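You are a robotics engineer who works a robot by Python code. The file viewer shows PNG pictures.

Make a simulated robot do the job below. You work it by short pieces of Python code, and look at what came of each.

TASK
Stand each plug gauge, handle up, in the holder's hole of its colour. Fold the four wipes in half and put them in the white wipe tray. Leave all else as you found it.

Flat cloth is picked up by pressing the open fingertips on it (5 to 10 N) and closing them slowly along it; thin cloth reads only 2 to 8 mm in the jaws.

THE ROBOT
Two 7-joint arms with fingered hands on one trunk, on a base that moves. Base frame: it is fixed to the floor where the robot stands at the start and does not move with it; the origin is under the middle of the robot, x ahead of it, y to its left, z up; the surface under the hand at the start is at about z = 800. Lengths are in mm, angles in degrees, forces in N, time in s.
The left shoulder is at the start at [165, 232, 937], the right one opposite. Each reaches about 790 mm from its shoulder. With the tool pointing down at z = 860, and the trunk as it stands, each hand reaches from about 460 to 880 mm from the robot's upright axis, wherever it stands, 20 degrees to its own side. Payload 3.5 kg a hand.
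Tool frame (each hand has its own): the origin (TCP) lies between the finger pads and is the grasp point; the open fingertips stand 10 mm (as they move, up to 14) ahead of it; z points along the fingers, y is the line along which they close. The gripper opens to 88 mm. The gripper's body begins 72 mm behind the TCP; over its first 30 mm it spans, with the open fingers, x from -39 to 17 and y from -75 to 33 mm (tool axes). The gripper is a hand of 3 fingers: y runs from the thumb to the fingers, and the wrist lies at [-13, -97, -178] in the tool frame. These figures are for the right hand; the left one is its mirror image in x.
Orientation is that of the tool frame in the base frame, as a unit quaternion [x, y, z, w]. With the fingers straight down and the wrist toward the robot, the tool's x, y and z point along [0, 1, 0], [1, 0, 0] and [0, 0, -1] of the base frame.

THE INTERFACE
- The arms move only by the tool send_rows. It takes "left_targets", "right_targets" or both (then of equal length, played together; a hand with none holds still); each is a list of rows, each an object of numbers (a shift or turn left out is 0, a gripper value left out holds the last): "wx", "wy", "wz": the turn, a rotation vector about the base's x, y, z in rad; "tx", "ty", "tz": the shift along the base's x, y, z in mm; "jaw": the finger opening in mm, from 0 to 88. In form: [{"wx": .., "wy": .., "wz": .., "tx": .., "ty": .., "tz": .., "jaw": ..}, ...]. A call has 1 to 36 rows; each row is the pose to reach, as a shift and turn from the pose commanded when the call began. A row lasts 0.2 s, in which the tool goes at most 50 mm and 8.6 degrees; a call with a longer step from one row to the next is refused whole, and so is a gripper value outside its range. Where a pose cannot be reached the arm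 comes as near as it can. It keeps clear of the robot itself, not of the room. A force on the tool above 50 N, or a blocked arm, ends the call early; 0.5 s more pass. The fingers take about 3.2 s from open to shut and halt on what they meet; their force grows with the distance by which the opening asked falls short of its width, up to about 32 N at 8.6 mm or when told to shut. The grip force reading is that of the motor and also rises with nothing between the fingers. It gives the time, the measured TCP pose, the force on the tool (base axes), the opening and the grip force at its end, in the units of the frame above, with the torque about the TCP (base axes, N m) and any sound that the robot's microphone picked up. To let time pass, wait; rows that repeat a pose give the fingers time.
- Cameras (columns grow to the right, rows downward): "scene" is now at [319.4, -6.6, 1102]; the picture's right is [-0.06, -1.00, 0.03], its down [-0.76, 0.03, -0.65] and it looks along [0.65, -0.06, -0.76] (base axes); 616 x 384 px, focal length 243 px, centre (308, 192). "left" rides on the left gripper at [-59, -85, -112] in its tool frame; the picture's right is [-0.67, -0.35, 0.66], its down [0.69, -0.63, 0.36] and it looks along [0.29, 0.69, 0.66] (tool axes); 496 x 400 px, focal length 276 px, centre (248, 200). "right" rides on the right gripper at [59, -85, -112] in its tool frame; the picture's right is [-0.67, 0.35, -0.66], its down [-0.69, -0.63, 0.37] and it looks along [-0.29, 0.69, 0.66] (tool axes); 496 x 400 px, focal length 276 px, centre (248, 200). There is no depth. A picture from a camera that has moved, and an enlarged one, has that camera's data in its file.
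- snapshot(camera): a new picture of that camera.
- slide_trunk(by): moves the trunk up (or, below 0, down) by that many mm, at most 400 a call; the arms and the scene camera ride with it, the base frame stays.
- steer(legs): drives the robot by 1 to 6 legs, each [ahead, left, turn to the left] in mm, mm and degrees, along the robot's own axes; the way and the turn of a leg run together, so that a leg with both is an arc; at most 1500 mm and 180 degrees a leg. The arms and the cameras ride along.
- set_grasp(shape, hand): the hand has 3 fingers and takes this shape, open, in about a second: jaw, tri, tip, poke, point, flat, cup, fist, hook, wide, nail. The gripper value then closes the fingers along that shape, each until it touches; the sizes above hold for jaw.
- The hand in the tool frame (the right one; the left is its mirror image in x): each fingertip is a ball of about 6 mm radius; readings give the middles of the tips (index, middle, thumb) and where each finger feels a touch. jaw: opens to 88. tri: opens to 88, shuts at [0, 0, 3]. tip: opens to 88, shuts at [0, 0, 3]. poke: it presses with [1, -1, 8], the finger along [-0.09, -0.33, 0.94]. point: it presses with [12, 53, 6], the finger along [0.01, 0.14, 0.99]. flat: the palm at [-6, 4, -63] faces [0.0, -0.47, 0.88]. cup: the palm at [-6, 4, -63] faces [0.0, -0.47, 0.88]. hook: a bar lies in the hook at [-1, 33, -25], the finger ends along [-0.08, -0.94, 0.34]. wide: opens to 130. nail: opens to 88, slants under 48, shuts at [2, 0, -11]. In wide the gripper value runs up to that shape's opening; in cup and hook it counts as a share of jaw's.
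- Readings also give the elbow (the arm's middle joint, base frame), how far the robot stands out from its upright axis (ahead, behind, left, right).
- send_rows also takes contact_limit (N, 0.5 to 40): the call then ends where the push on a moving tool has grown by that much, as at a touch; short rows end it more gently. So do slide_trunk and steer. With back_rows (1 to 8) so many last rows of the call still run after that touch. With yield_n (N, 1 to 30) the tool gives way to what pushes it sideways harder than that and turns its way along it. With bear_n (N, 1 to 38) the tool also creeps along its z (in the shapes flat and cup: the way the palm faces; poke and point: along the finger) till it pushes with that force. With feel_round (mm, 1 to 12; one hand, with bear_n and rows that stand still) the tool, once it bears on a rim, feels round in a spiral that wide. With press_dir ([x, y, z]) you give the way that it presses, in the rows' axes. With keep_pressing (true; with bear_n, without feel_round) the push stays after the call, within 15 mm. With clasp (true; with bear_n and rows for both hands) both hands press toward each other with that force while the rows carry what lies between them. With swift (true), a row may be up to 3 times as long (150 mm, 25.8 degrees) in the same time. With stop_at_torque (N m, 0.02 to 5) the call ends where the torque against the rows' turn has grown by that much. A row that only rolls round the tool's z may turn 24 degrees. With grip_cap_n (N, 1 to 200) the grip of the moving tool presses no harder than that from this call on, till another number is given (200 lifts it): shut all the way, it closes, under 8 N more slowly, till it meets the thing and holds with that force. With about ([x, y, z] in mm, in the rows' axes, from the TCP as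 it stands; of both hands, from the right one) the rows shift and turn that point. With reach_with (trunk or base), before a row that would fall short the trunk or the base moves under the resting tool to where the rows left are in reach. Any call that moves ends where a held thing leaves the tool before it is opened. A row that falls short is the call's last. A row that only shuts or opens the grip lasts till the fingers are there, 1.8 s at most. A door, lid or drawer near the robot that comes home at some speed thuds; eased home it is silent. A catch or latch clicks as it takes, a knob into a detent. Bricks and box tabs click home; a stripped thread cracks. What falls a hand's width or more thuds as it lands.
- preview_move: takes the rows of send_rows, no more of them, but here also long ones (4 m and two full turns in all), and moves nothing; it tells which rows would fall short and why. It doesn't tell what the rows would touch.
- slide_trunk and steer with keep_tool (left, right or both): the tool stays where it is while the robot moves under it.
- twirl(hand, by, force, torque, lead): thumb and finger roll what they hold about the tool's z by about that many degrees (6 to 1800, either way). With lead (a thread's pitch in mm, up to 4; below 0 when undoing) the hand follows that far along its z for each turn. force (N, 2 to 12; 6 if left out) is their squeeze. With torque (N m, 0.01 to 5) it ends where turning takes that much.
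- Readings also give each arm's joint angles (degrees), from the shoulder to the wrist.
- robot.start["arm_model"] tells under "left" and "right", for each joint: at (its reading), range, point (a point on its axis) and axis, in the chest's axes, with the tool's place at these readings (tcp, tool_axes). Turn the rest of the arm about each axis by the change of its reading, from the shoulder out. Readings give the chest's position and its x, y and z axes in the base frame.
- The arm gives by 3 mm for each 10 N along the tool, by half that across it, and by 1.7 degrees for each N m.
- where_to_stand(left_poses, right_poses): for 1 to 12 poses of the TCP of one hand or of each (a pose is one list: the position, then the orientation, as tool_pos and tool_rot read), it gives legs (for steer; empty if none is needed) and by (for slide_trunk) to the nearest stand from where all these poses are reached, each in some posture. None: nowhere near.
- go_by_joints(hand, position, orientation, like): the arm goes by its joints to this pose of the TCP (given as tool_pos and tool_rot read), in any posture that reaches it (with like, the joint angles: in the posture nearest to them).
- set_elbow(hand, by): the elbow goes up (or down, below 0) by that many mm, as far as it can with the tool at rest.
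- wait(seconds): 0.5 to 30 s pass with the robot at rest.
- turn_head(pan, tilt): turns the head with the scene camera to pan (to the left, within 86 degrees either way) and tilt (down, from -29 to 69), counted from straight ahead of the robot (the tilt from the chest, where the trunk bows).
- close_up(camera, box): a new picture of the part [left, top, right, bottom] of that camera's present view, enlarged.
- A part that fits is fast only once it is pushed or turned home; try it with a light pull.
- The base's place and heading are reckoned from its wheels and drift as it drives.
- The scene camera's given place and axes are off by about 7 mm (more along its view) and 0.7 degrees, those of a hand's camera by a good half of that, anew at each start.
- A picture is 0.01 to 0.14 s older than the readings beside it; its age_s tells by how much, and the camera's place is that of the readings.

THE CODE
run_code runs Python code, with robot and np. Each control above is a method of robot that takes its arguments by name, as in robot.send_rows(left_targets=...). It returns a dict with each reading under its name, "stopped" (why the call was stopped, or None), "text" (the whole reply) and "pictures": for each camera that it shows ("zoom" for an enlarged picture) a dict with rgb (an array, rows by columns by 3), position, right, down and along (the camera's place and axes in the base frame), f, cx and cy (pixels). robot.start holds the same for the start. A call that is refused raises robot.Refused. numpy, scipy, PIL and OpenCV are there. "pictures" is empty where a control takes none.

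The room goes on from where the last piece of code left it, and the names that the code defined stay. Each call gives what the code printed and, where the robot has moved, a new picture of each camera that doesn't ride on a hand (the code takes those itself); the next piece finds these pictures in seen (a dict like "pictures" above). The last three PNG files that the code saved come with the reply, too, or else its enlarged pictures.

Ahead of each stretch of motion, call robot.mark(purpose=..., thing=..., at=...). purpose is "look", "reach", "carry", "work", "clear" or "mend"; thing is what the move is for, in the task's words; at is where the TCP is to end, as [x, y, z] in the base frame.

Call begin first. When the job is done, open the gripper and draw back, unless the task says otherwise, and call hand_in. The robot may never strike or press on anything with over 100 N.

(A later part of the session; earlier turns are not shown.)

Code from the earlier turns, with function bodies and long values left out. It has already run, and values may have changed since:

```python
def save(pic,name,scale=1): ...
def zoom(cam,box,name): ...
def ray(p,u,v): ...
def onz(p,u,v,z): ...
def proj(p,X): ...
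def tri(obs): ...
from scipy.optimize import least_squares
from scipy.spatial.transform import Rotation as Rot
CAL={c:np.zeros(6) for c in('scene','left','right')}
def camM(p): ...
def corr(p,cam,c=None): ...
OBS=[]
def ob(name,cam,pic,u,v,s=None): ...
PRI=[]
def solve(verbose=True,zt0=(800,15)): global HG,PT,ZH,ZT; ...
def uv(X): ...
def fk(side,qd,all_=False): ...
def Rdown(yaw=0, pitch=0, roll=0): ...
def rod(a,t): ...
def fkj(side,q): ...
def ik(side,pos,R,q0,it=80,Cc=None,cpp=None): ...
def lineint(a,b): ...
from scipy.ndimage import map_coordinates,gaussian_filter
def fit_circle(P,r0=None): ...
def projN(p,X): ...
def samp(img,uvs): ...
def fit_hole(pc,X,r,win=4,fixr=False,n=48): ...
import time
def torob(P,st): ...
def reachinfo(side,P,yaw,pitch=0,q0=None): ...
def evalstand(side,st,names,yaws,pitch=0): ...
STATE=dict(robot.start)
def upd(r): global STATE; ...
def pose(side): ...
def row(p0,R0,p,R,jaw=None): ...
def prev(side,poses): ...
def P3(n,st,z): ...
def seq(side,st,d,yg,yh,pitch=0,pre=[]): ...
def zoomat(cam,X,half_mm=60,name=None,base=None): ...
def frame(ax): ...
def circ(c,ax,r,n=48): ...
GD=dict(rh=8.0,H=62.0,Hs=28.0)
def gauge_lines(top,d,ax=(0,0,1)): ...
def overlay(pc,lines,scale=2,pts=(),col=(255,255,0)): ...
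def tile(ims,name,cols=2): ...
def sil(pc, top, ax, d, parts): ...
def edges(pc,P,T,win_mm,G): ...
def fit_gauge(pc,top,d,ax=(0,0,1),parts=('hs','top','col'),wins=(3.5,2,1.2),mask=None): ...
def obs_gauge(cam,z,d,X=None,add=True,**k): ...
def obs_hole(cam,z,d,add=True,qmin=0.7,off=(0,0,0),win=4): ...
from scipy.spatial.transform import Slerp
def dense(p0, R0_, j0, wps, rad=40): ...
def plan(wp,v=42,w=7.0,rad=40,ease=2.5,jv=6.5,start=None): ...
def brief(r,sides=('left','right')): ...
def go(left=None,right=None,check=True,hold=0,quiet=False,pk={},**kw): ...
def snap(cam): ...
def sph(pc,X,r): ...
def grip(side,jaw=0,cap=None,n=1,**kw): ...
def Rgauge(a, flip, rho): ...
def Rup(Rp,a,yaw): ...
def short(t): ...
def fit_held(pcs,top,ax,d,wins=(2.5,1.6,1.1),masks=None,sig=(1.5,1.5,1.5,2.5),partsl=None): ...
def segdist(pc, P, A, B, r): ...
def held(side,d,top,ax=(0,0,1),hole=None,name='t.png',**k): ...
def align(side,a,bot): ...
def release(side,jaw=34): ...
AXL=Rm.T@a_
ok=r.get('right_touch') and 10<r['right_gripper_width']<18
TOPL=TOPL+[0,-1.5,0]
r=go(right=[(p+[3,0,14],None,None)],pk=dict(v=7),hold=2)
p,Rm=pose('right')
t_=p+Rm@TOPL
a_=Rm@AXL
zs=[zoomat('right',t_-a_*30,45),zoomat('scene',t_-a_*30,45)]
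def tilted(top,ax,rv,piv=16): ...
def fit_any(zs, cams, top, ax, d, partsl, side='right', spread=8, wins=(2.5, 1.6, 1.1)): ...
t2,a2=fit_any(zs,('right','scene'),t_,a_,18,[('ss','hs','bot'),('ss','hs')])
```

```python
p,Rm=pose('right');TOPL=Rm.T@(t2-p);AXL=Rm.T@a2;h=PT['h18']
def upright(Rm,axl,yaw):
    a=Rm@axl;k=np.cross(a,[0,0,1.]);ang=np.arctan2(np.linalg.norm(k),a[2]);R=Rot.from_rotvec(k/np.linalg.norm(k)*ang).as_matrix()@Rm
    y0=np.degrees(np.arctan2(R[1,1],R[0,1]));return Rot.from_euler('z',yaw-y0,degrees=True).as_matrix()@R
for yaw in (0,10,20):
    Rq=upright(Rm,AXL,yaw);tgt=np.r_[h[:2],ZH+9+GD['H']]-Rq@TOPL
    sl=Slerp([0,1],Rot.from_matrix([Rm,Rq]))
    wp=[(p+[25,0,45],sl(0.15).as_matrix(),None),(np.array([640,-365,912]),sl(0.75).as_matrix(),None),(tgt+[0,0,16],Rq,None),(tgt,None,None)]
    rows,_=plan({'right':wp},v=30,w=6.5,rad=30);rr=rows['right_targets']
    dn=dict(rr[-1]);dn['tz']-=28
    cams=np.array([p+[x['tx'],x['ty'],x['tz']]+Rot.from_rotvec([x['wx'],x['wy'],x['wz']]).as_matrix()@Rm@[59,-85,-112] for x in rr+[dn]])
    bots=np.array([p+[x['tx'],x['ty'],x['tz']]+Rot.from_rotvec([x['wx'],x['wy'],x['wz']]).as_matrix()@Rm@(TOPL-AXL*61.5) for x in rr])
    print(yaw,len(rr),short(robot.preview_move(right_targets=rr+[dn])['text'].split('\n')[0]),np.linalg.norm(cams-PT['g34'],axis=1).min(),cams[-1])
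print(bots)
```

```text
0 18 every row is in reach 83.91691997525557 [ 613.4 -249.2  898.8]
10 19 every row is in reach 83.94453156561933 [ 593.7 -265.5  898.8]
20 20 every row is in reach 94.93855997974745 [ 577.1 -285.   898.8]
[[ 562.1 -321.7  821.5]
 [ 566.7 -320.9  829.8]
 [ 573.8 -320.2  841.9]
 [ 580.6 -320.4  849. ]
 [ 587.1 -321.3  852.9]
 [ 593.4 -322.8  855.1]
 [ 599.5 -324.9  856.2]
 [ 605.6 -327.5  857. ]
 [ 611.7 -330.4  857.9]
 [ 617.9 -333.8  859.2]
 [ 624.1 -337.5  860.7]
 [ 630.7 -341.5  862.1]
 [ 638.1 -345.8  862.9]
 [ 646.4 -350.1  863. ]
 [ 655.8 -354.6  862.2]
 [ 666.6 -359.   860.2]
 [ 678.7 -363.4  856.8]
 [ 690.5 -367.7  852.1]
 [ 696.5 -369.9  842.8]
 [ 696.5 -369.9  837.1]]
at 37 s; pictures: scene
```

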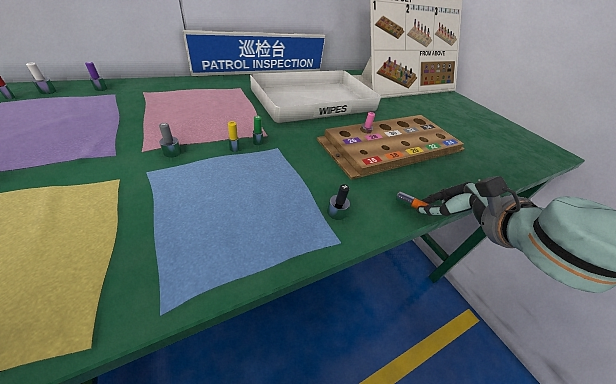

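```python
Rq=upright(Rm,AXL,-10);tgt=np.r_[h[:2],ZH+9+GD['H']]-Rq@TOPL
sl=Slerp([0,1],Rot.from_matrix([Rm,Rq]))
wp=[(p+[25,0,45],sl(0.15).as_matrix(),None),(np.array([640,-365,912]),sl(0.75).as_matrix(),None),(tgt+[0,0,16],Rq,None),(tgt,None,None)]
rows,_=plan({'right':wp},v=30,w=6.5,rad=30);rr=rows['right_targets'];dn=dict(rr[-1]);dn['tz']-=28
tx=robot.preview_move(right_targets=rr+[dn])['text'];print(tx[:200]);assert 'fall short' not in tx
robot.mark(purpose='mend',thing='orange plug gauge 18 to the orange hole',at=list(tgt-[0,0,27]))
r=go(right=wp,pk=dict(v=30,w=6.5,rad=30),hold=1)
p,Rm=pose('right');t_=p+Rm@TOPL;a_=Rm@AXL
zs=[zoomat('right',t_-a_*40,45),zoomat('scene',t_-a_*40,45)]
t2,a2=fit_any(zs,('right','scene'),t_,a_,18,[('ss','hs','bot','col'),('ss','hs','bot','col')])
print('bottom-hole',t2-a2*GD['H']-h)
```

```text
right hand would fall short: row 15, 16, 17, 18 (row 15: joint 2, 7 at its end (1 is at the shoulder); short by 7.0 mm and 2.0 degrees; another posture of the arm reaches the last pose; with reach_wit
Traceback (most recent call last):
  File "code39", line 6, in <module>
    tx=robot.preview_move(right_targets=rr+[dn])['text'];print(tx[:200]);assert 'fall short' not in tx
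                                                                                ^^^^^^^^^^^^^^^^^^^^^^
AssertionError
at 37 s; pictures: scene
```

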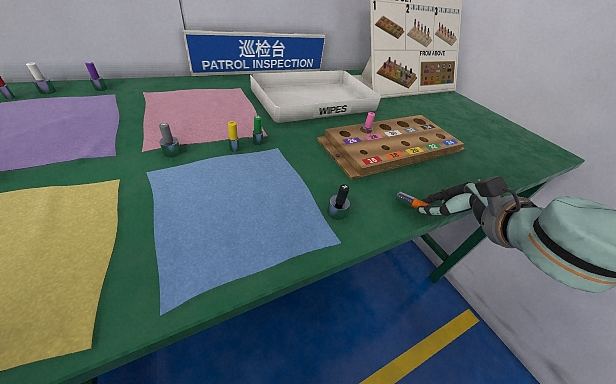

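```python
Rq=upright(Rm,AXL,10);tgt=np.r_[h[:2],ZH+9+GD['H']]-Rq@TOPL
sl=Slerp([0,1],Rot.from_matrix([Rm,Rq]))
wp=[(p+[25,0,45],sl(0.15).as_matrix(),None),(np.array([640,-365,912]),sl(0.75).as_matrix(),None),(tgt+[0,0,16],Rq,None),(tgt,None,None)]
robot.mark(purpose='mend',thing='orange plug gauge 18 to the orange hole',at=list(tgt-[0,0,27]))
r=go(right=wp,pk=dict(v=30,w=6.5,rad=30),hold=1)
p,Rm=pose('right');t_=p+Rm@TOPL;a_=Rm@AXL
zs=[zoomat('right',t_-a_*40,45),zoomat('scene',t_-a_*40,45)]
t2,a2=fit_any(zs,('right','scene'),t_,a_,18,[('ss','hs','bot','col'),('ss','hs','bot','col')])
print('bottom-hole',t2-a2*GD['H']-h)
```

```text
rows 20 t=40.8 stopped=None
 right: pos [698.7, -366.4, 884.0] z-axis [0.131, -0.649, -0.75] yaw 9.8 F [0.4, 1.1, -1.3] T [-0.07, -0.1, 0.09] w 9.9 gf 7.3 tips [[1.5, 9.0, 3.2], [-6.6, -2.9, -48.7], [1.6, -13.7, 3.2]] q [-23.6, 146.2, 45.0, 89.0, -127.6, 66.4, -164.6]
 right_touch: [[0.4, 4.9, 4.9], None, [-0.5, -10.1, 2.9]]
 right joints allow a turn about the tool's z of: [30.0, 0.0]
 robot x, y, heading: [-0.1, -1.0, 0.3]
 chest position: [105.7, 0.2, 934.9]
q 0.5471698113207547 x [ 7.1 -6.8 -4.7 -6.4 -0.6] axis [0.01, -0.11, 0.994] in tool [-15.5   3.    0.6] [-0.74, 0.016, -0.673]
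bottom-hole [ 6.3 -1.1  4.6]
at 41 s; pictures: scene, t.png
```

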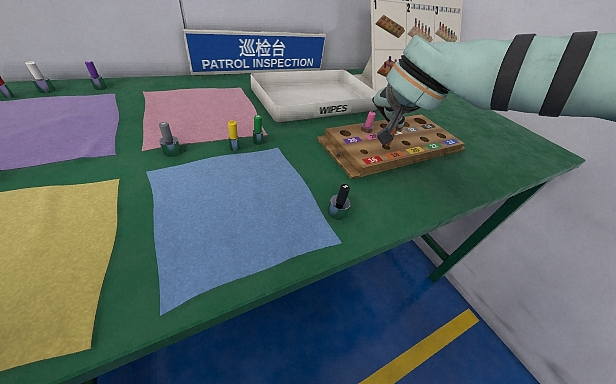

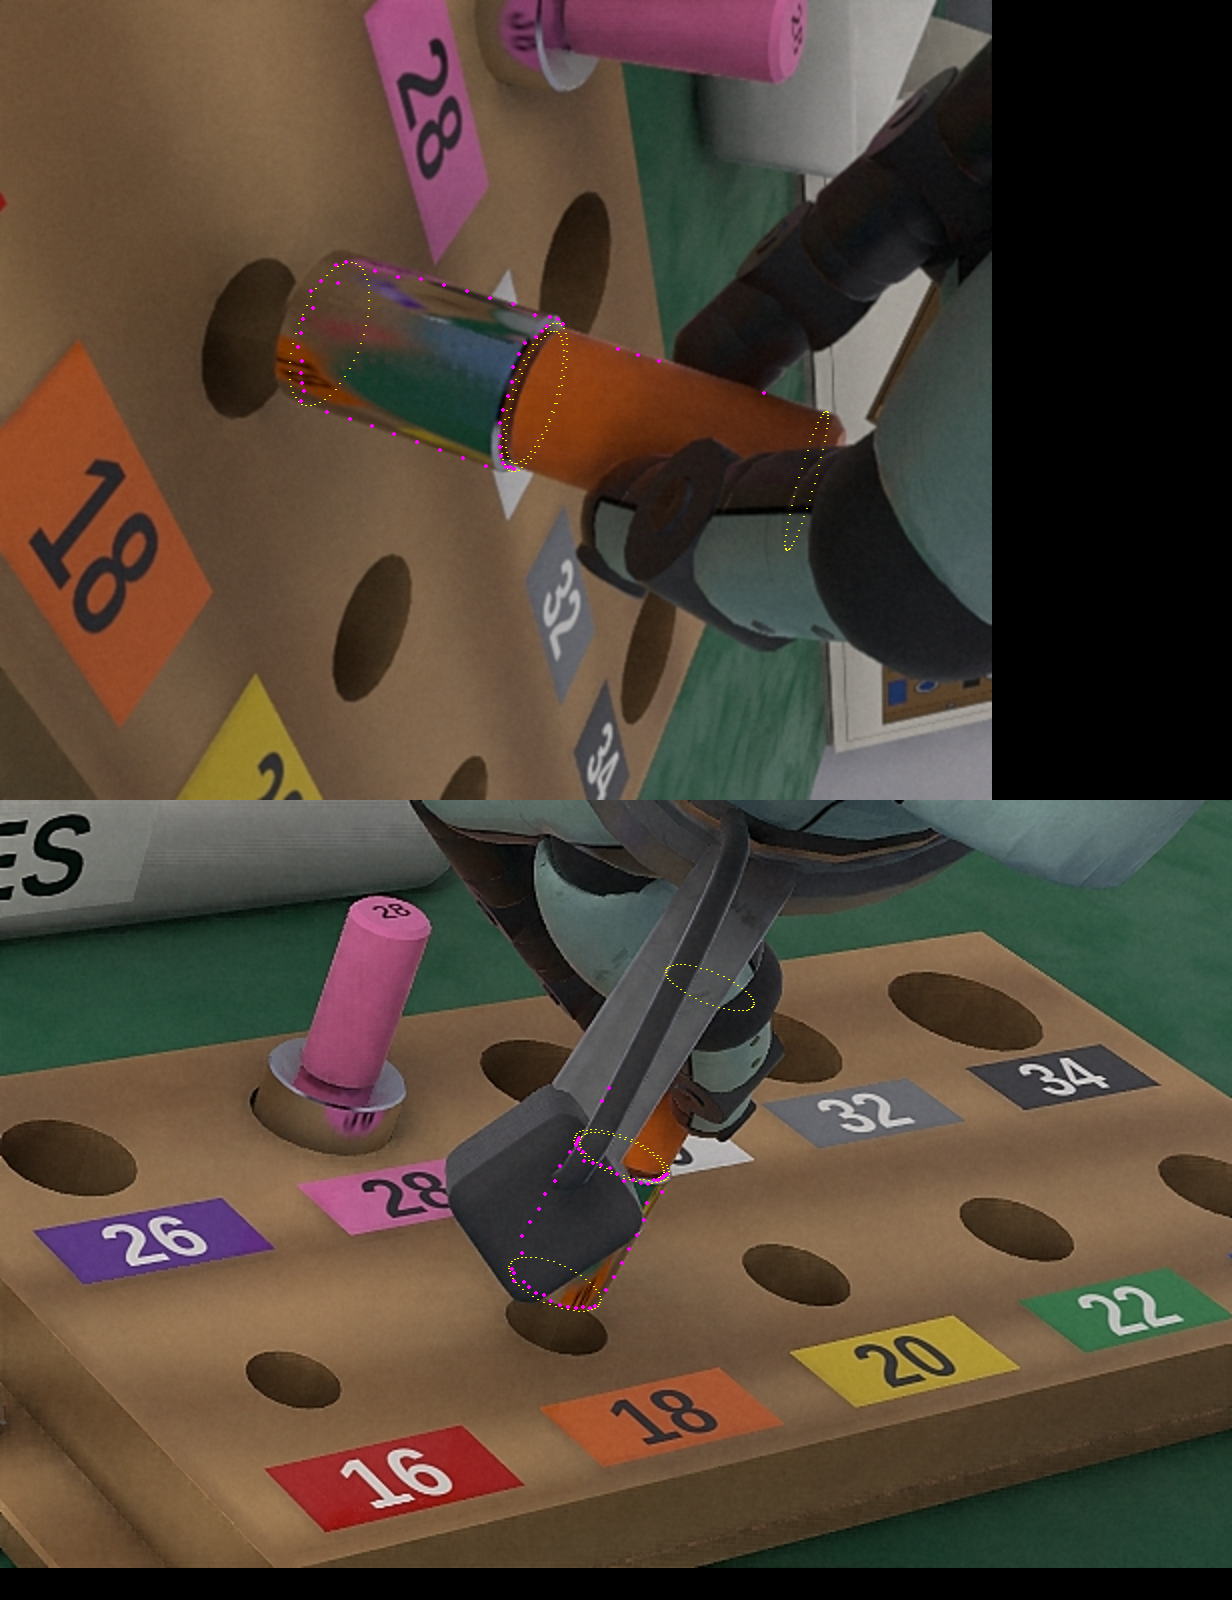

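```python
def fit_pinch(zs,cams,top,ax,d,partsl,side='right',spread=5,wins=(2.5,1.6,1.1),sp=0.5,name='t.png',show=True,hole=None):
    pcs=[corr(z,c) for z,c in zip(zs,cams)];Gs=[gaussian_filter(np.sqrt(pc['rgb'].astype(float)),(1,1,0)) for pc in pcs]
    p,Rm=pose(side);tp=np.array(STATE[side+'_fingertips']);e1,e2,_=frame(ax);piv=top-ax*16;best=None;sx=1 if side=='right' else -1
    cp_=p+Rm@np.array([59*sx,-85,-112.])
    def T(x): return Rot.from_rotvec(np.radians(x[3]*e1+x[4]*e2)).as_matrix(),piv+x[:3]
    for s1,s2 in[(0,0),(spread,0),(-spread,0),(0,spread),(0,-spread)]:
        x=np.array([0,0,0,s1,s2],float)
        for w in wins:
            R,t=T(x);data=[]
            for pc,G,parts,c in zip(pcs,Gs,partsl,cams):
                P,Tn,N=sil(pc,t+R@(top-piv),R@ax,d,parts);E,n,sc=edges(pc,P,Tn,w,G)
                oc=segdist(pc,P,p+Rm@tp[2],p+Rm@np.array([0,-24,-35.]),(7,12))|segdist(pc,P,p+Rm@tp[0],p+Rm@np.array([tp[0][0],26,-30.]),(6,8))
                if c=='scene': oc|=segdist(pc,P,cp_+Rm@np.array([4*sx,-6,-6]),p+Rm@np.array([0,-70,-140.]),(15,8))
                data.append((pc,(P[~oc]-t)@R,E[~oc],n[~oc],sc))
            def f(x):
                R,t=T(x);return np.concatenate([((projN(pc,Pl@R.T+t)-E)*n).sum(1)/sc for pc,Pl,E,n,sc in data])
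            rho=lambda r:np.sign(r)*0.25*np.sqrt(np.log1p((r/0.25)**2))
            s=least_squares(lambda x:np.r_[rho(f(x)),0.5*x[:3]/sp,0.3*x[3:]/10],x);x=s.x
        q=float(np.mean(np.abs(f(x))<0.3))
        if best is None or q>best[0]+0.02: best=(q,x,[dd[2] for dd in data])
    q,x,Es=best;R,t=T(x);tt,aa=t+R@(top-piv),R@ax;h=PT['h%d'%d] if hole is None else hole
    if show: tile([overlay(pc,gauge_lines(tt,d,aa)+[circ(h,(0,0,1),d/2+.62)],show,E) for pc,E in zip(pcs,Es)],name,1 if show>1 else 2)
    print('q',round(q,2),'x',x,'tilt',np.degrees(aa[:2]),'in tool',Rm.T@(tt-p),np.round(Rm.T@aa,3).tolist(),'bottom-hole',tt-aa*GD['H']-h)
    return tt,aa
pin=np.array([-0.9,-3.0,2.5]);a0=Rm@np.array([-0.72,0.02,-0.694]);a0/=np.linalg.norm(a0)
t2,a2=fit_pinch(zs,('right','scene'),p+Rm@pin+a0*16,a0,18,[('ss','hs','bot','col'),('ss','hs','bot','col')],show=2)
RH=zoomat('right',h,60)
for d in(18,20,30): obs_hole('right',RH,d,add=False)
```

```text
q 0.7 x [-0.2 -0.  -0.5 -4.3 -1.1] tilt [ 1.7 -8.9] in tool [-12.9  -2.8  -7.3] [-0.771, 0.027, -0.636] bottom-hole [-1.9  7.7  9.1]
h 18 right [ 695.1 -367.   828.1] dev [-1.5  2.9  0. ] q 0.81
h 20 right [ 705.6 -427.3  828.1] dev [-1.8  3.7  0. ] q 0.85
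h 30 right [ 778.7 -415.   828.1] dev [-2.7  3.3  0. ] q 0.48
at 41 s; pictures: t.png
```

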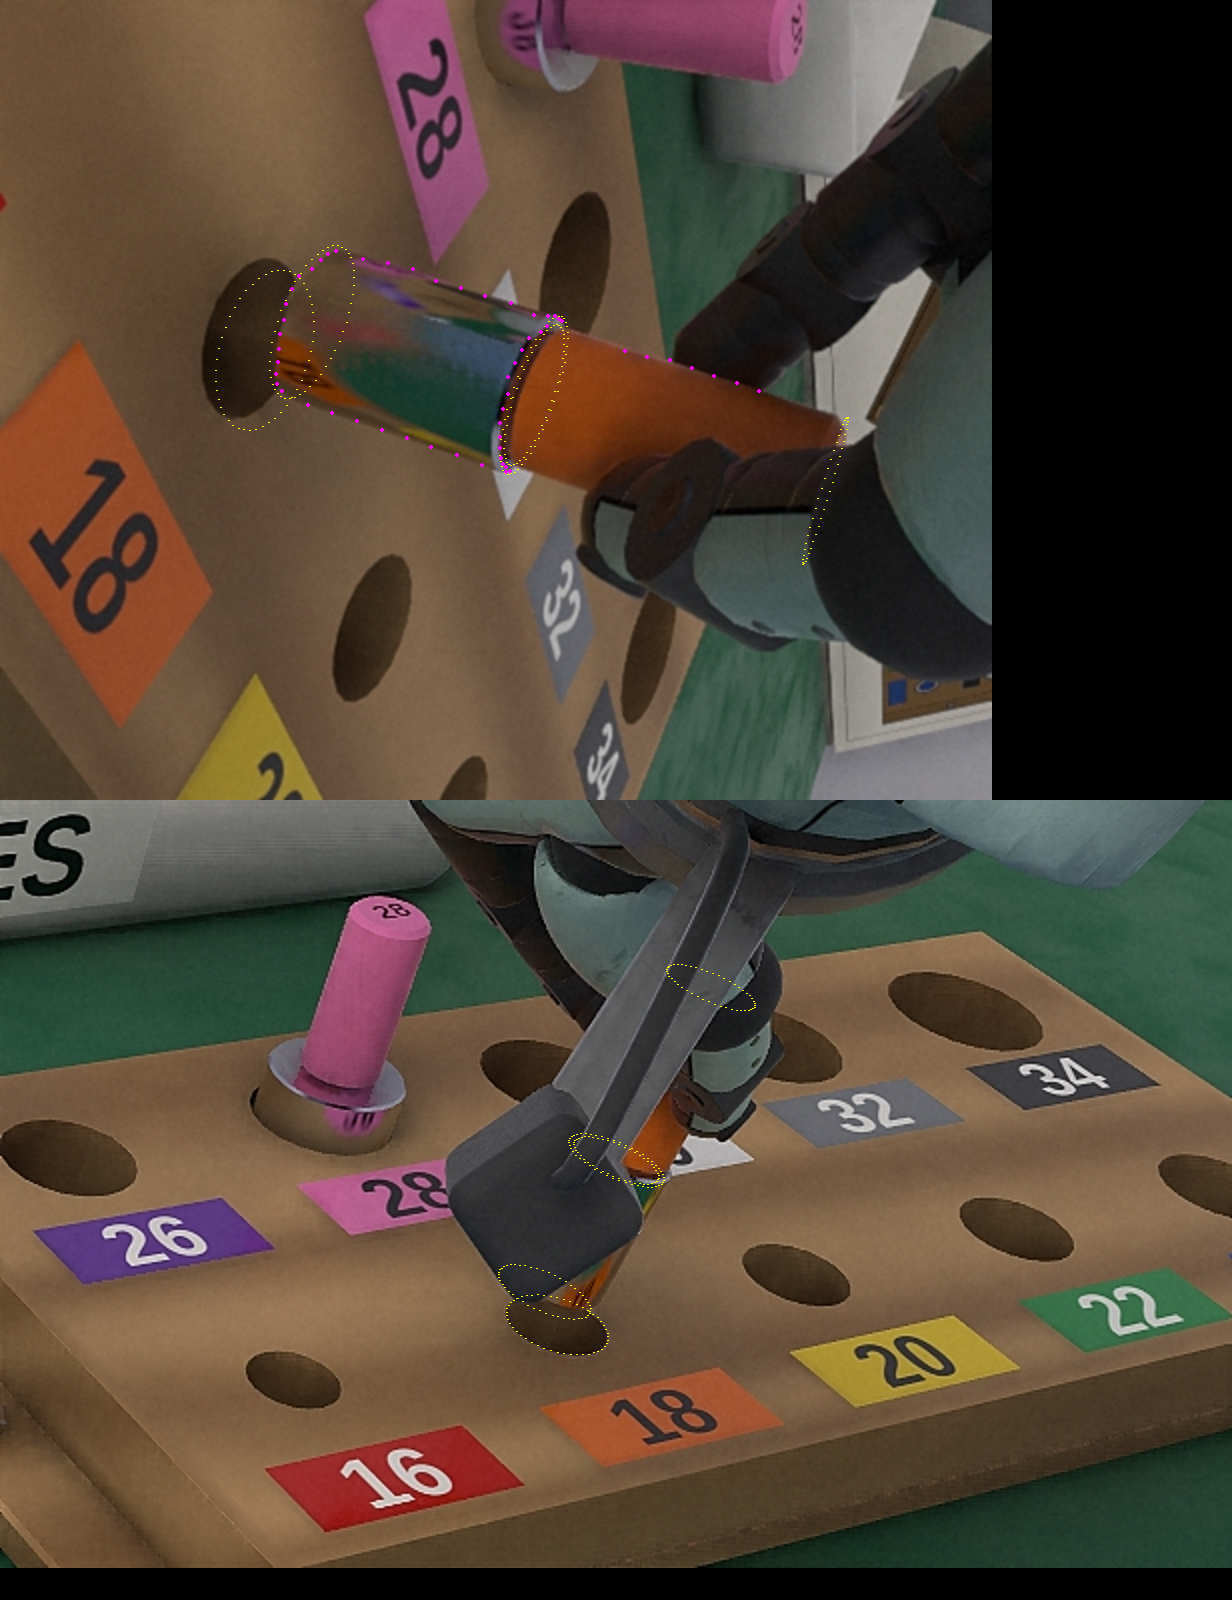

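```python
STAND=0 # index of the base's stand; each has its own odometry error
SOFF={0:np.zeros(3)}; POFF={}
OBS[:]=[o if len(o)==7 else o+(0,) for o in OBS]
def ob(name,cam,pic,u,v,s=None):
    if s is None: s=max(0.7,0.35*pic['f']/260)
    OBS.append((name,cam,{k:v_ for k,v_ in pic.items() if k!='rgb'},u,v,s,STAND))
def pkey(cam,p): return (cam,)+tuple(np.round(p['position'],1))+tuple(np.round(p['along'],3))
def corr(p,cam,c=None):
    c=CAL[cam] if c is None else c
    M=camM(p); pos=np.array(p['position'],float)+M@c[:3]; M2=M@Rot.from_rotvec(np.radians(c[3:6])).as_matrix()
    q=dict(p); q['position']=pos;q['right'],q['down'],q['along']=M2.T; return q
def corrp(p,cam):
    q=corr(p,cam);e=POFF.get(pkey(cam,p))
    if e is not None:
        q['position']=q['position']+e[:3];R=Rot.from_rotvec(np.radians(e[3:])).as_matrix()
        for k in('right','down','along'):q[k]=R@q[k]
    return q
W={n:PT[n].copy() for n in PT};SPIV={0:np.zeros(3)}
def w2s(X,k,so=None):
    so=SOFF[k] if so is None else so;a=np.radians(so[2]);c,s=np.cos(a),np.sin(a);X=np.asarray(X,float)-SPIV[k]
    return np.stack([c*X[...,0]-s*X[...,1]+so[0],s*X[...,0]+c*X[...,1]+so[1],X[...,2]],-1)+SPIV[k]
def s2w(X,k):
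    so=SOFF[k];a=-np.radians(so[2]);c,s=np.cos(a),np.sin(a);X=np.asarray(X,float)-SPIV[k]-[so[0],so[1],0]
    return np.stack([c*X[...,0]-s*X[...,1],s*X[...,0]+c*X[...,1],X[...,2]],-1)+SPIV[k]
from scipy.sparse import lil_matrix
def solve(verbose=False):
    global PT,ZT,HG,ZH,W
    names=sorted({o[0] for o in OBS});idx={n:i for i,n in enumerate(names)};cams=['scene','left','right']
    for n in names:
        if n not in W:
            o=[o for o in OBS if o[0]==n][0];W[n]=s2w(onz(corr(o[2],o[1]),o[3],o[4],ZT+(62 if n[0]=='g' else 70 if n[0]=='p' else 1)),o[6])
    keys=[];KP={}
    for o in OBS:
        k=pkey(o[1],o[2])
        if k not in KP:KP[k]=len(keys);keys.append((k,o[1],o[2]))
    ki=np.array([KP[pkey(o[1],o[2])] for o in OBS]);pi=np.array([idx[o[0]] for o in OBS]);si=np.array([o[6] for o in OBS])
    F=np.array([[o[2]['f'],o[2]['cx'],o[2]['cy'],o[3],o[4],o[5]] for o in OBS])
    KM=np.array([camM(k[2]) for k in keys]);Kp=np.array([k[2]['position'] for k in keys],float);kc=np.array([cams.index(k[1]) for k in keys])
    ks=np.array([[.3,.3,.3,.04,.04,.04] if k[1]=='scene' else [.5,.5,.5,.08,.08,.08] for k in keys]);nk=len(keys);ns=len(SOFF)
    zc=np.array([n.startswith('c_') for n in names]);zg=np.array([n[0]=='g' for n in names]);zh=np.array([n[0]=='h' for n in names])
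    cs=np.array([[4,4,7,.5,.5,.5],[2.5,2.5,5,.3,.3,.3],[2.5,2.5,5,.3,.3,.3]])
    def un(x): return x[:18].reshape(3,6),x[18:21],x[21:21+6*nk].reshape(nk,6),x[21+6*nk:21+6*nk+3*ns].reshape(ns,3),x[21+6*nk+3*ns:].reshape(-1,3)
    def res(x):
        c,(zt,hg,zh_),e,so,P=un(x)
        pos=Kp+np.einsum('kij,kj->ki',KM,c[kc,:3])+e[:,:3]
        M=Rot.from_rotvec(np.radians(e[:,3:])).as_matrix()@KM@Rot.from_rotvec(np.radians(c[:,3:])).as_matrix()[kc]
        X=P[pi].copy()
        for k in range(1,ns): X[si==k]=w2s(X[si==k],k,so[k])
        a=np.einsum('nji,nj->ni',M[ki],X-pos[ki])
        r=(F[:,1:3]+F[:,:1]*a[:,:2]/a[:,2:]-F[:,3:5])/F[:,5:]
        r=r.ravel();r=np.sign(r)*np.sqrt(8*(np.sqrt(1+r*r/4)-1))
        return np.concatenate([r,(P[zc,2]-zt-1.5),(P[zg,2]-zt-hg)/.3,(P[zh,2]-zh_)/.2,(c/cs).ravel(),(e/ks).ravel(),so[0]*100,(so[1:]/[40,40,4]).ravel(),[(zt-800)/15]]+[(P[idx[n]]-X_)/s for n,X_,s in PRI])
    x=np.r_[CAL['scene'],CAL['left'],CAL['right'],ZT,HG,ZH,np.concatenate([POFF.get(k[0],np.zeros(6)) for k in keys]),np.concatenate([SOFF[k] for k in range(ns)]),np.array([W[n] for n in names]).ravel()]
    for it in range(8):
        r0=res(x);J=np.stack([(res(x+1e-4*np.eye(1,len(x),i)[0])-r0)/1e-4 for i in range(len(x))],1)
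        dx=np.linalg.solve(J.T@J+1e-6*np.eye(len(x)),-J.T@r0);x=x+dx
        if np.abs(dx).max()<0.02:break
    c,(ZT,HG,ZH),e,so,P=un(x)
    for i,cn in enumerate(cams):CAL[cn]=c[i]
    for k,ee in zip(keys,e):POFF[k[0]]=ee
    for k in range(ns):SOFF[k]=so[k]
    for n in names:W[n]=P[idx[n]]
    PT={n:w2s(W[n],STAND) for n in W};rr=res(x)[:2*len(OBS)].reshape(-1,2)
    print('cal',{k:np.round(v,2).tolist() for k,v in CAL.items()},'zt,hg,zh',np.round([ZT,HG,ZH],1),'rms',round(float(np.sqrt(np.mean(rr**2))),2),'stand',np.round(SOFF[STAND],2).tolist(),'last pose err',np.round(e[-1],2).tolist())
    for o,q in zip(OBS,rr):
        if np.abs(q).max()>2.5: print('  big',o[0],o[1],o[6],q)
RH=zoomat('right',h,60)
for d in(18,20): obs_hole('right',RH,d,off=np.array([-1.6,3.2,0]),qmin=0.6)
obs_hole('right',RH,30,off=np.array([-2.7,4.5,0]),qmin=0.6)
obs_hole('right',RH,16,off=np.array([-1.6,2,0]),qmin=0.6)
t0=time.time();solve();print(time.time()-t0,PT['h18'],PT['h20'],PT['g20'],PT['g22'])
```

```text
h 18 right [ 695.  -367.   828.1] dev [ 0.1 -0.3  0. ] q 0.81
h 20 right [ 705.6 -427.   828.1] dev [-0.2  0.9  0. ] q 0.83
h 30 right [ 778.8 -415.1  828.1] dev [ 0.1 -1.2  0. ] q 0.56
h 16 right [ 684.1 -306.4  828.1] dev [0.1 0.3 0. ] q 0.71
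cal {'scene': [2.4, -3.21, -2.69, -0.05, 0.2, 0.32], 'left': [0.52, 2.05, 5.26, -0.3, -0.03, -0.13], 'right': [-2.91, 2.29, -7.2, 0.02, -0.39, 0.27]} zt,hg,zh [800.5  62.1 827. ] rms 0.35 stand [0.0, 0.0, 0.0] last pose err [-0.18, -0.65, 0.28, -0.05, -0.01, -0.04]
0.09199953079223633 [ 696.8 -370.3  826.9] [ 707.5 -431.1  826.9] [759.4 -46.6 862.6] [779.2 -98.  862.6]
at 41 s; pictures: 261_zoom.png
```

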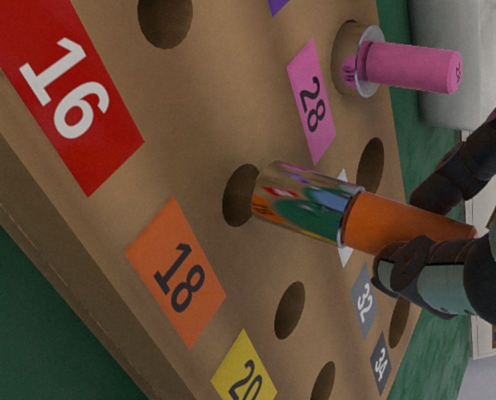

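```python
def fit_pinch(zs,cams,top,ax,d,partsl,side='right',spread=4,wins=(2.5,1.6,1.1),sp=0.5,name='t.png',show=1,hole=None,keep=None):
    pcs=[corrp(z,c) for z,c in zip(zs,cams)];Gs=[gaussian_filter(np.sqrt(pc['rgb'].astype(float)),(1,1,0)) for pc in pcs]
    p,Rm=pose(side);tp=np.array(STATE[side+'_fingertips']);e1,e2,_=frame(ax);piv=top-ax*16;best=None;sx=1 if side=='right' else -1
    cp_=p+Rm@np.array([59*sx,-85,-112.])
    def T(x): return Rot.from_rotvec(np.radians(x[3]*e1+x[4]*e2)).as_matrix(),piv+x[:3]
    for s1,s2 in[(0,0),(spread,0),(-spread,0),(0,spread),(0,-spread)]:
        x=np.array([0,0,0,s1,s2],float)
        for w in wins:
            R,t=T(x);data=[]
            for pc,G,parts,c in zip(pcs,Gs,partsl,cams):
                P,Tn,N=sil(pc,t+R@(top-piv),R@ax,d,parts);E,n,sc=edges(pc,P,Tn,w,G)
                oc=segdist(pc,P,p+Rm@tp[2],p+Rm@np.array([0,-24,-35.]),(7,12))|segdist(pc,P,p+Rm@tp[0],p+Rm@np.array([tp[0][0],26,-30.]),(6,8))
                if c=='scene':
                    if keep: oc=~keep(projN(pc,P))
                    else: oc|=segdist(pc,P,cp_+Rm@np.array([4*sx,-6,-6]),p+Rm@np.array([0,-70,-140.]),(15,8))
                data.append((pc,(P[~oc]-t)@R,E[~oc],n[~oc],sc))
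            def f(x):
                R,t=T(x);return np.concatenate([((projN(pc,Pl@R.T+t)-E)*n).sum(1)/sc for pc,Pl,E,n,sc in data])
            rho=lambda r:np.sign(r)*0.25*np.sqrt(np.log1p((r/0.25)**2))
            s=least_squares(lambda x:np.r_[rho(f(x)),0.4*x[:3]/sp,0.3*x[3:]/10],x);x=s.x
        q=float(np.mean(np.abs(f(x))<0.3))
        if best is None or q>best[0]+0.02: best=(q,x,[dd[2] for dd in data])
    q,x,Es=best;R,t=T(x);tt,aa=t+R@(top-piv),R@ax;h=PT['h%d'%d] if hole is None else hole
    if show: tile([overlay(pc,gauge_lines(tt,d,aa)+[circ(h,(0,0,1),d/2+.62)],show,E) for pc,E in zip(pcs,Es)],name,1 if show>1 else 2)
    print('q',round(q,2),'x',x,'tilt',np.degrees(aa[:2]),'in tool',Rm.T@(tt-p),np.round(Rm.T@aa,3).tolist(),'bottom-hole',tt-aa*GD['H']-h)
    return tt,aa
GD.update(H=62,Hs=27.5)
keep=lambda q:(q[:,0]-283)*(190-248)-(q[:,1]-248)*(326-283)<0
a0=Rm@np.array([-0.743,0.02,-0.669]);a0/=np.linalg.norm(a0)
t2,a2=fit_pinch(zs,('right','scene'),p+Rm@pin+a0*16,a0,18,[('ss','hs','bot','col'),('ss','hs','bot')],show=2,sp=1.0,keep=keep)
```

```text
q 0.75 x [-0.7 -1.2 -0.1 -0.1  1.6] tilt [-0.8 -6.6] in tool [-13.5  -4.   -7.5] [-0.741, -0.008, -0.672] bottom-hole [-0.7  5.2  9.9]
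at 41 s; pictures: t.png
```

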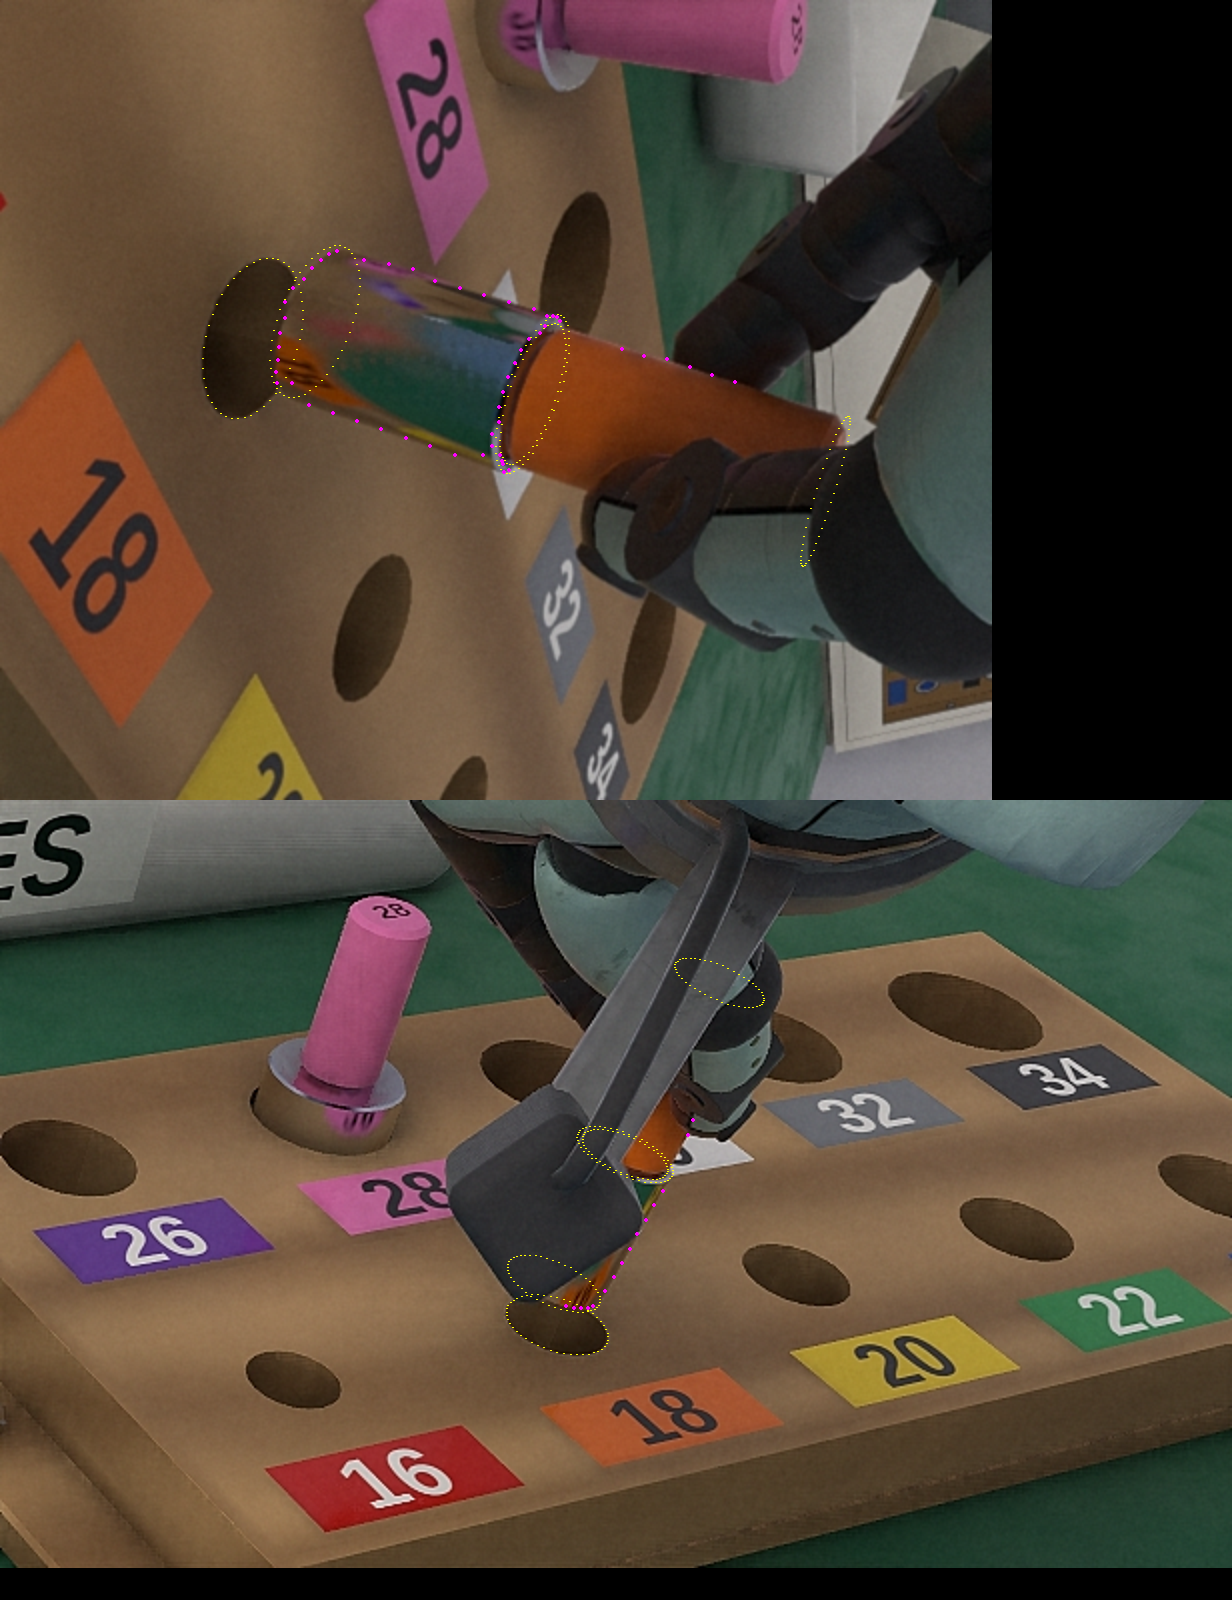

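```python
b2=t2-a2*GD['H']+[0.7,-0.6,0];h=PT['h18']
Rn,off=align('right',a2,b2)
Y=Rot.from_euler('z',5,degrees=True).as_matrix();Rn=Y@Rn;off=Y@off
r=go(right=[(np.r_[h[:2],ZH+4]+off,Rn,None),(np.r_[h[:2],ZH-19]+off,None,None)],pk=dict(v=5,w=2.5,rad=1.5,ease=1.5),contact_limit=6)
p,Rm=pose('right');print('bottom',(p-off)-h)
t_=p-off+[0,0,62];a_=np.array([0,0,1.])
zs=[zoomat('right',t_-a_*40,45),zoomat('scene',t_-a_*40,45)]
tile([overlay(corr(z,c),gauge_lines(t_,18,a_),1) for z,c in zip(zs,('right','scene'))],'t.png',2)
```

```text
rows 10 t=43.2 stopped=None
 right: pos [698.8, -365.0, 856.0] z-axis [0.187, -0.713, -0.676] yaw 14.9 F [0.9, 3.4, 2.1] T [-0.24, -0.15, -0.12] w 9.9 gf 6.8 tips [[1.0, 10.0, 3.6], [-6.6, -2.9, -48.7], [-0.2, -12.8, 1.6]] q [-27.4, 146.1, 45.2, 93.0, -136.7, 65.2, -162.2]
 right_touch: [[-0.5, 6.3, 3.7], None, [-0.4, -9.1, 2.8]]
 right joints allow a turn about the tool's z of: [20.0, 0.0]
 robot x, y, heading: [-0.1, -1.0, 0.3]
 chest position: [105.1, 0.5, 935.2]
bottom [ -0.1   0.4 -17.9]
at 43 s; pictures: scene, t.png
```

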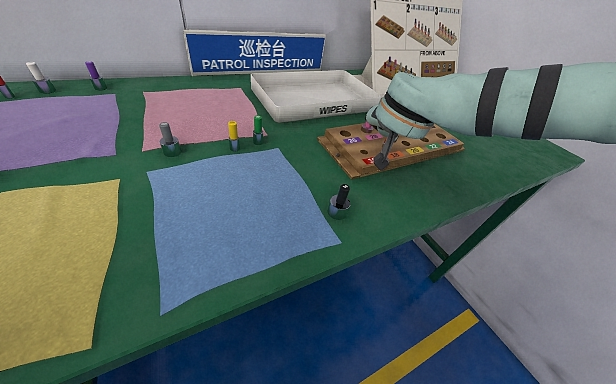

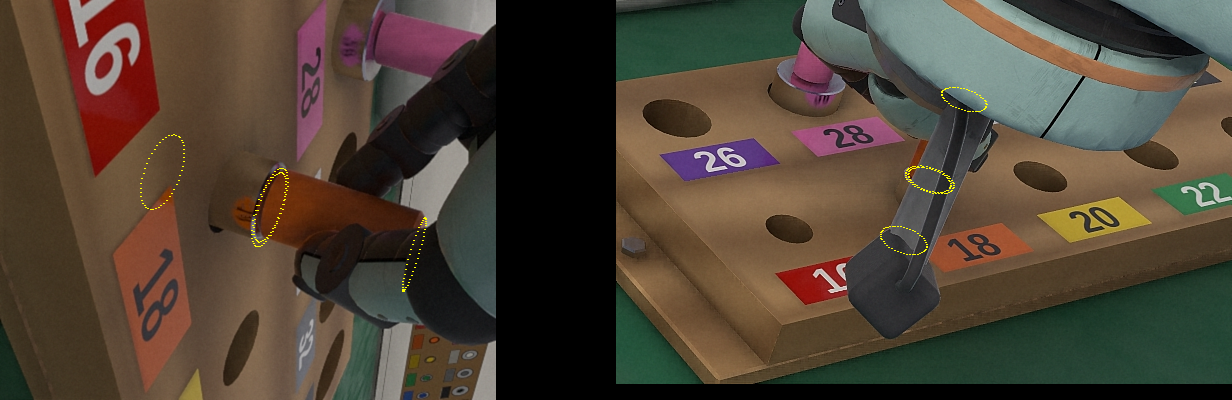

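```python
p,Rm=pose('right');g=PT['g22'];h=PT['h22']
robot.mark(purpose='clear',thing='orange plug gauge 18',at=list(p+[0,0,50]))
r=release('right',34)
p,Rm=pose('right')
for yg in(10,0):
  Rg=Rdown(yg);sl=Slerp([0,1],Rot.from_matrix([Rm,Rg]))
  wp=[(p+[0,8,50],sl(0.1).as_matrix(),None),(np.r_[g[:2]+[-8,-25],912],Rg,40),(np.r_[g[:2],886],None,None)]
  rows,_=plan({'right':wp},rad=30);rr=rows['right_targets']
  for yh in(-25,-35):
    ex=[row(p,Rm,*x) for x in[(np.r_[g[:2],849],Rg),(np.r_[g[:2],930],Rg),(np.r_[h[:2],930],Rdown(yh)),(np.r_[h[:2],856],Rdown(yh))]]
    print(yg,yh,len(rr),short(robot.preview_move(right_targets=rr+ex)['text'].split('\n')[0]))
```

```text
10 -25 11 right : row 3, 4, 5, 6, 7, 8, 9, 10, 11, 12, 13, 14, 15 (row 3: joint 2, 7 at its end (1 is at the shoulder); short by 9.0 mm and 2.0 degrees; another posture of the arm 
10 -35 11 right : row 3, 4, 5, 6, 7, 8, 9, 10, 11, 12, 13, 14 (row 3: joint 2, 7 at its end (1 is at the shoulder); short by 9.0 mm and 2.0 degrees; another posture of the arm reac
0 -25 11 right : row 4, 5, 6, 7, 8, 9, 10, 11, 12, 13, 14, 15 (row 4: joint 2, 7 at its end (1 is at the shoulder); short by 38.0 mm and 7.0 degrees; another posture of the arm re
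0 -35 11 right : row 4, 5, 6, 7, 8, 9, 10, 11, 12, 13, 14 (row 4: joint 2, 7 at its end (1 is at the shoulder); short by 38.0 mm and 7.0 degrees; another posture of the arm reache
at 45 s; pictures: scene
```

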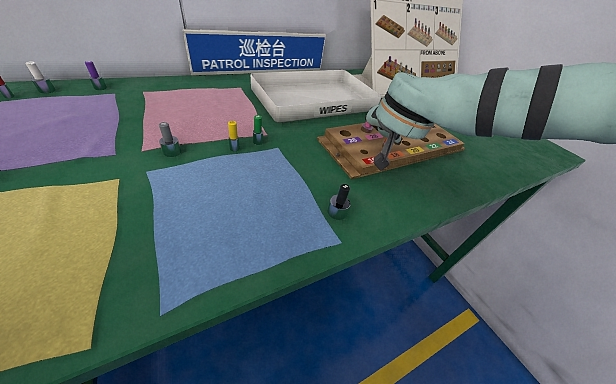

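```python
def chest():
    return np.array(STATE['chest axes']).T,np.array(STATE['chest position'])
Cc,cpp=chest();q0=np.array(STATE['right_joint angles'])
for d in([0,0,50],[0,0,80],[-30,0,80],[-40,-20,100]):
    print(d,short(prev('right',[(p+np.array(d)*0.5,Rm),(p+d,Rm)])))
qa,e,m,el=ik('right',p+[0,0,70],Rm,q0,it=30,Cc=Cc,cpp=cpp);print(qa,e)
def jpath(side,qa,qb):
    for t in np.linspace(0,1,11):
        pp,R,J,P=fkj(side,qa+(qb-qa)*t);pp=Cc@pp+cpp;R=Cc@R
        print(round(t,1),pp,'z',np.round(R[:,2],2),'cam',pp+R@[59,-85,-112],'elbow',Cc@P[3]+cpp,'wr',Cc@P[5]+cpp)
qb,e,m,el=ik('right',[740,-130,950],Rdown(0),[133,57,-93,75,-125,85,-142],Cc=Cc,cpp=cpp);print(qb,e,m)
jpath('right',qa,qb)
```

```text
[0, 0, 50] every row is in reach
[0, 0, 80] right : row 2 (row 2: joint 2, 7 at its end (1 is at the shoulder); short by 17.0 mm and 0.0 degrees; another posture of the arm reaches the last pose
[-30, 0, 80] every row is in reach
[-40, -20, 100] every row is in reach
[ -16.3  146.    40.    89.2 -124.3   65.2 -171. ] 17.827882524357072
[ 142.7   53.1  -98.9   68.4 -108.9   80.7 -156.5] 2.09150706168329e-13 15.521432776887707
0.0 [ 696.2 -377.5  922.6] z [ 0.2 -0.7 -0.7] cam [ 586.1 -278.2  958.4] elbow [ 309.6 -397.5 1110.5] wr [ 568.3 -283.9 1058. ]
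0.1 [ 662.  -484.8  975. ] z [ 0.1 -0.6 -0.8] cam [ 574.1 -365.4 1010.9] elbow [ 260.  -437.8 1112.9] wr [ 540.8 -377.  1105.9]
0.2 [ 622.6 -565.   977.9] z [ 0.1 -0.5 -0.9] cam [ 554.3 -438.7 1029.4] elbow [ 223.1 -474.6 1091. ] wr [ 508.8 -459.9 1117.4]
0.3 [ 601.2 -606.7  940.8] z [ 0.1 -0.3 -0.9] cam [ 544.7 -486.9 1016.4] elbow [ 207.4 -503.5 1052.6] wr [ 491.  -520.7 1095.4]
0.4 [ 608.7 -603.4  885.9] z [ 0.1 -0.1 -1. ] cam [ 555.7 -501.1  985.9] elbow [ 216.5 -520.1 1009.1] wr [ 498.8 -549.2 1054.5]
0.5 [ 640.9 -556.5  837.6] z [ 0.1  0.1 -1. ] cam [ 586.6 -477.5  956.1] elbow [ 248.4 -521.2  972.6] wr [ 532.1 -539.8 1014.5]
0.6 [ 683.5 -476.   812.3] z [ 0.   0.3 -1. ] cam [ 626.6 -419.1  941.9] elbow [ 295.5 -505.3  953.3] wr [ 580.  -493.6  992.4]
0.7 [ 720.4 -377.5  815.5] z [-0.   0.3 -0.9] cam [ 661.1 -335.8  949.6] elbow [ 346.8 -473.5  957.3] wr [ 626.  -418.3  996.8]
0.8 [ 742.  -278.4  843.2] z [-0.1  0.3 -1. ] cam [ 678.6 -241.1  976.7] elbow [ 390.  -428.4  985.3] wr [ 655.3 -326.1 1026.6]
0.9 [ 747.1 -193.2  889. ] z [-0.1  0.2 -1. ] cam [ 675.4 -149.1 1016.1] elbow [ 414.3 -374.3 1032.9] wr [ 659.6 -230.5 1074.4]
1.0 [ 740. -130.  950.] z [-0.  0. -1.] cam [ 655.  -71. 1062.] elbow [ 412.7 -316.4 1091.9] wr [ 638.3 -142.9 1131.5]
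at 45 s; pictures: scene
```

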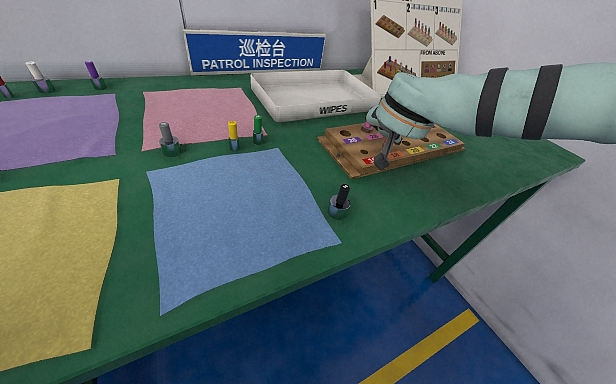

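```python
g=PT['g22'];h=PT['h22']
def tryp(wp,extra=[],side='right',**pk):
    p,Rm=pose(side);rows,_=plan({side:wp},**pk);rr=rows[side+'_targets']
    if len(rr)+len(extra)>36: return 'too long %d'%len(rr)
    return str(len(rr))+' '+short(robot.preview_move(**{side+'_targets':rr+[row(p,Rm,*x) for x in extra]})['text'].split('\n')[0])
ex=[(np.r_[g[:2],849],Rdown(0)),(np.r_[g[:2],930],Rdown(0)),(np.r_[h[:2],930],Rdown(-30)),(np.r_[h[:2],856],Rdown(-30))]
for via,yv in[((620,-380,930),-30),((600,-400,930),-45),((560,-350,930),-40),((560,-300,930),-20),((650,-400,920),-20),((540,-330,920),-55),((620,-300,920),0),((620,-300,920),20)]:
    sl=Slerp([0,1],Rot.from_matrix([Rm,Rdown(yv)]))
    wp=[(p+[-8,0,45],sl(0.1).as_matrix(),None),(via,Rdown(yv),40),(np.r_[g[:2]+[-8,-25],912],Rdown(0),40),(np.r_[g[:2],886],None,None)]
    print(via,yv,tryp(wp,ex,rad=40))
```

```text
(620, -380, 930) -30 19 right : row 14, 15, 16, 17, 18, 19, 20, 21, 22 (row 14: joint 2 at its end (1 is at the shoulder); short by 42.0 mm and 4.0 degrees; another posture of the arm reaches th
(600, -400, 930) -45 21 right : row 15, 16, 17, 18, 19, 20, 21, 22, 23, 24 (row 15: joint 2 at its end (1 is at the shoulder); short by 9.0 mm and 1.0 degrees; another posture of the arm reaches
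(560, -350, 930) -40 20 right : row 15, 16, 17, 18, 19, 20, 21, 22, 23 (row 15: joint 2 at its end (1 is at the shoulder); short by 36.0 mm and 5.0 degrees; another posture of the arm reaches th
(560, -300, 930) -20 18 right : row 13, 14, 15, 16, 17, 18, 19, 20, 21 (row 13: joint 2 at its end (1 is at the shoulder); short by 24.0 mm and 2.0 degrees; another posture of the arm reaches th
(650, -400, 920) -20 19 right : row 13, 14, 15, 16, 17, 18, 19, 20, 21, 22 (row 13: joint 2 at its end (1 is at the shoulder); short by 14.0 mm and 1.0 degrees; another posture of the arm reache
(540, -330, 920) -55 22 right : row 16, 17, 18, 19, 20, 21, 22, 23, 24, 25 (row 16: joint 2 at its end (1 is at the shoulder); short by 18.0 mm and 3.0 degrees; another posture of the arm reache
(620, -300, 920) 0 16 right : row 11, 12, 13, 14, 15, 16, 17, 18, 19 (row 11: joint 2 at its end (1 is at the shoulder); short by 17.0 mm and 0.0 degrees; another posture of the arm reaches th
(620, -300, 920) 20 16 right : row 5, 6, 7, 8, 9, 10, 11, 12, 13, 14, 15, 16, 17, 18, 19 (row 5: joint 2, 7 at its end (1 is at the shoulder); short by 13.0 mm and 6.0 degrees; another posture
at 45 s; pictures: scene
```

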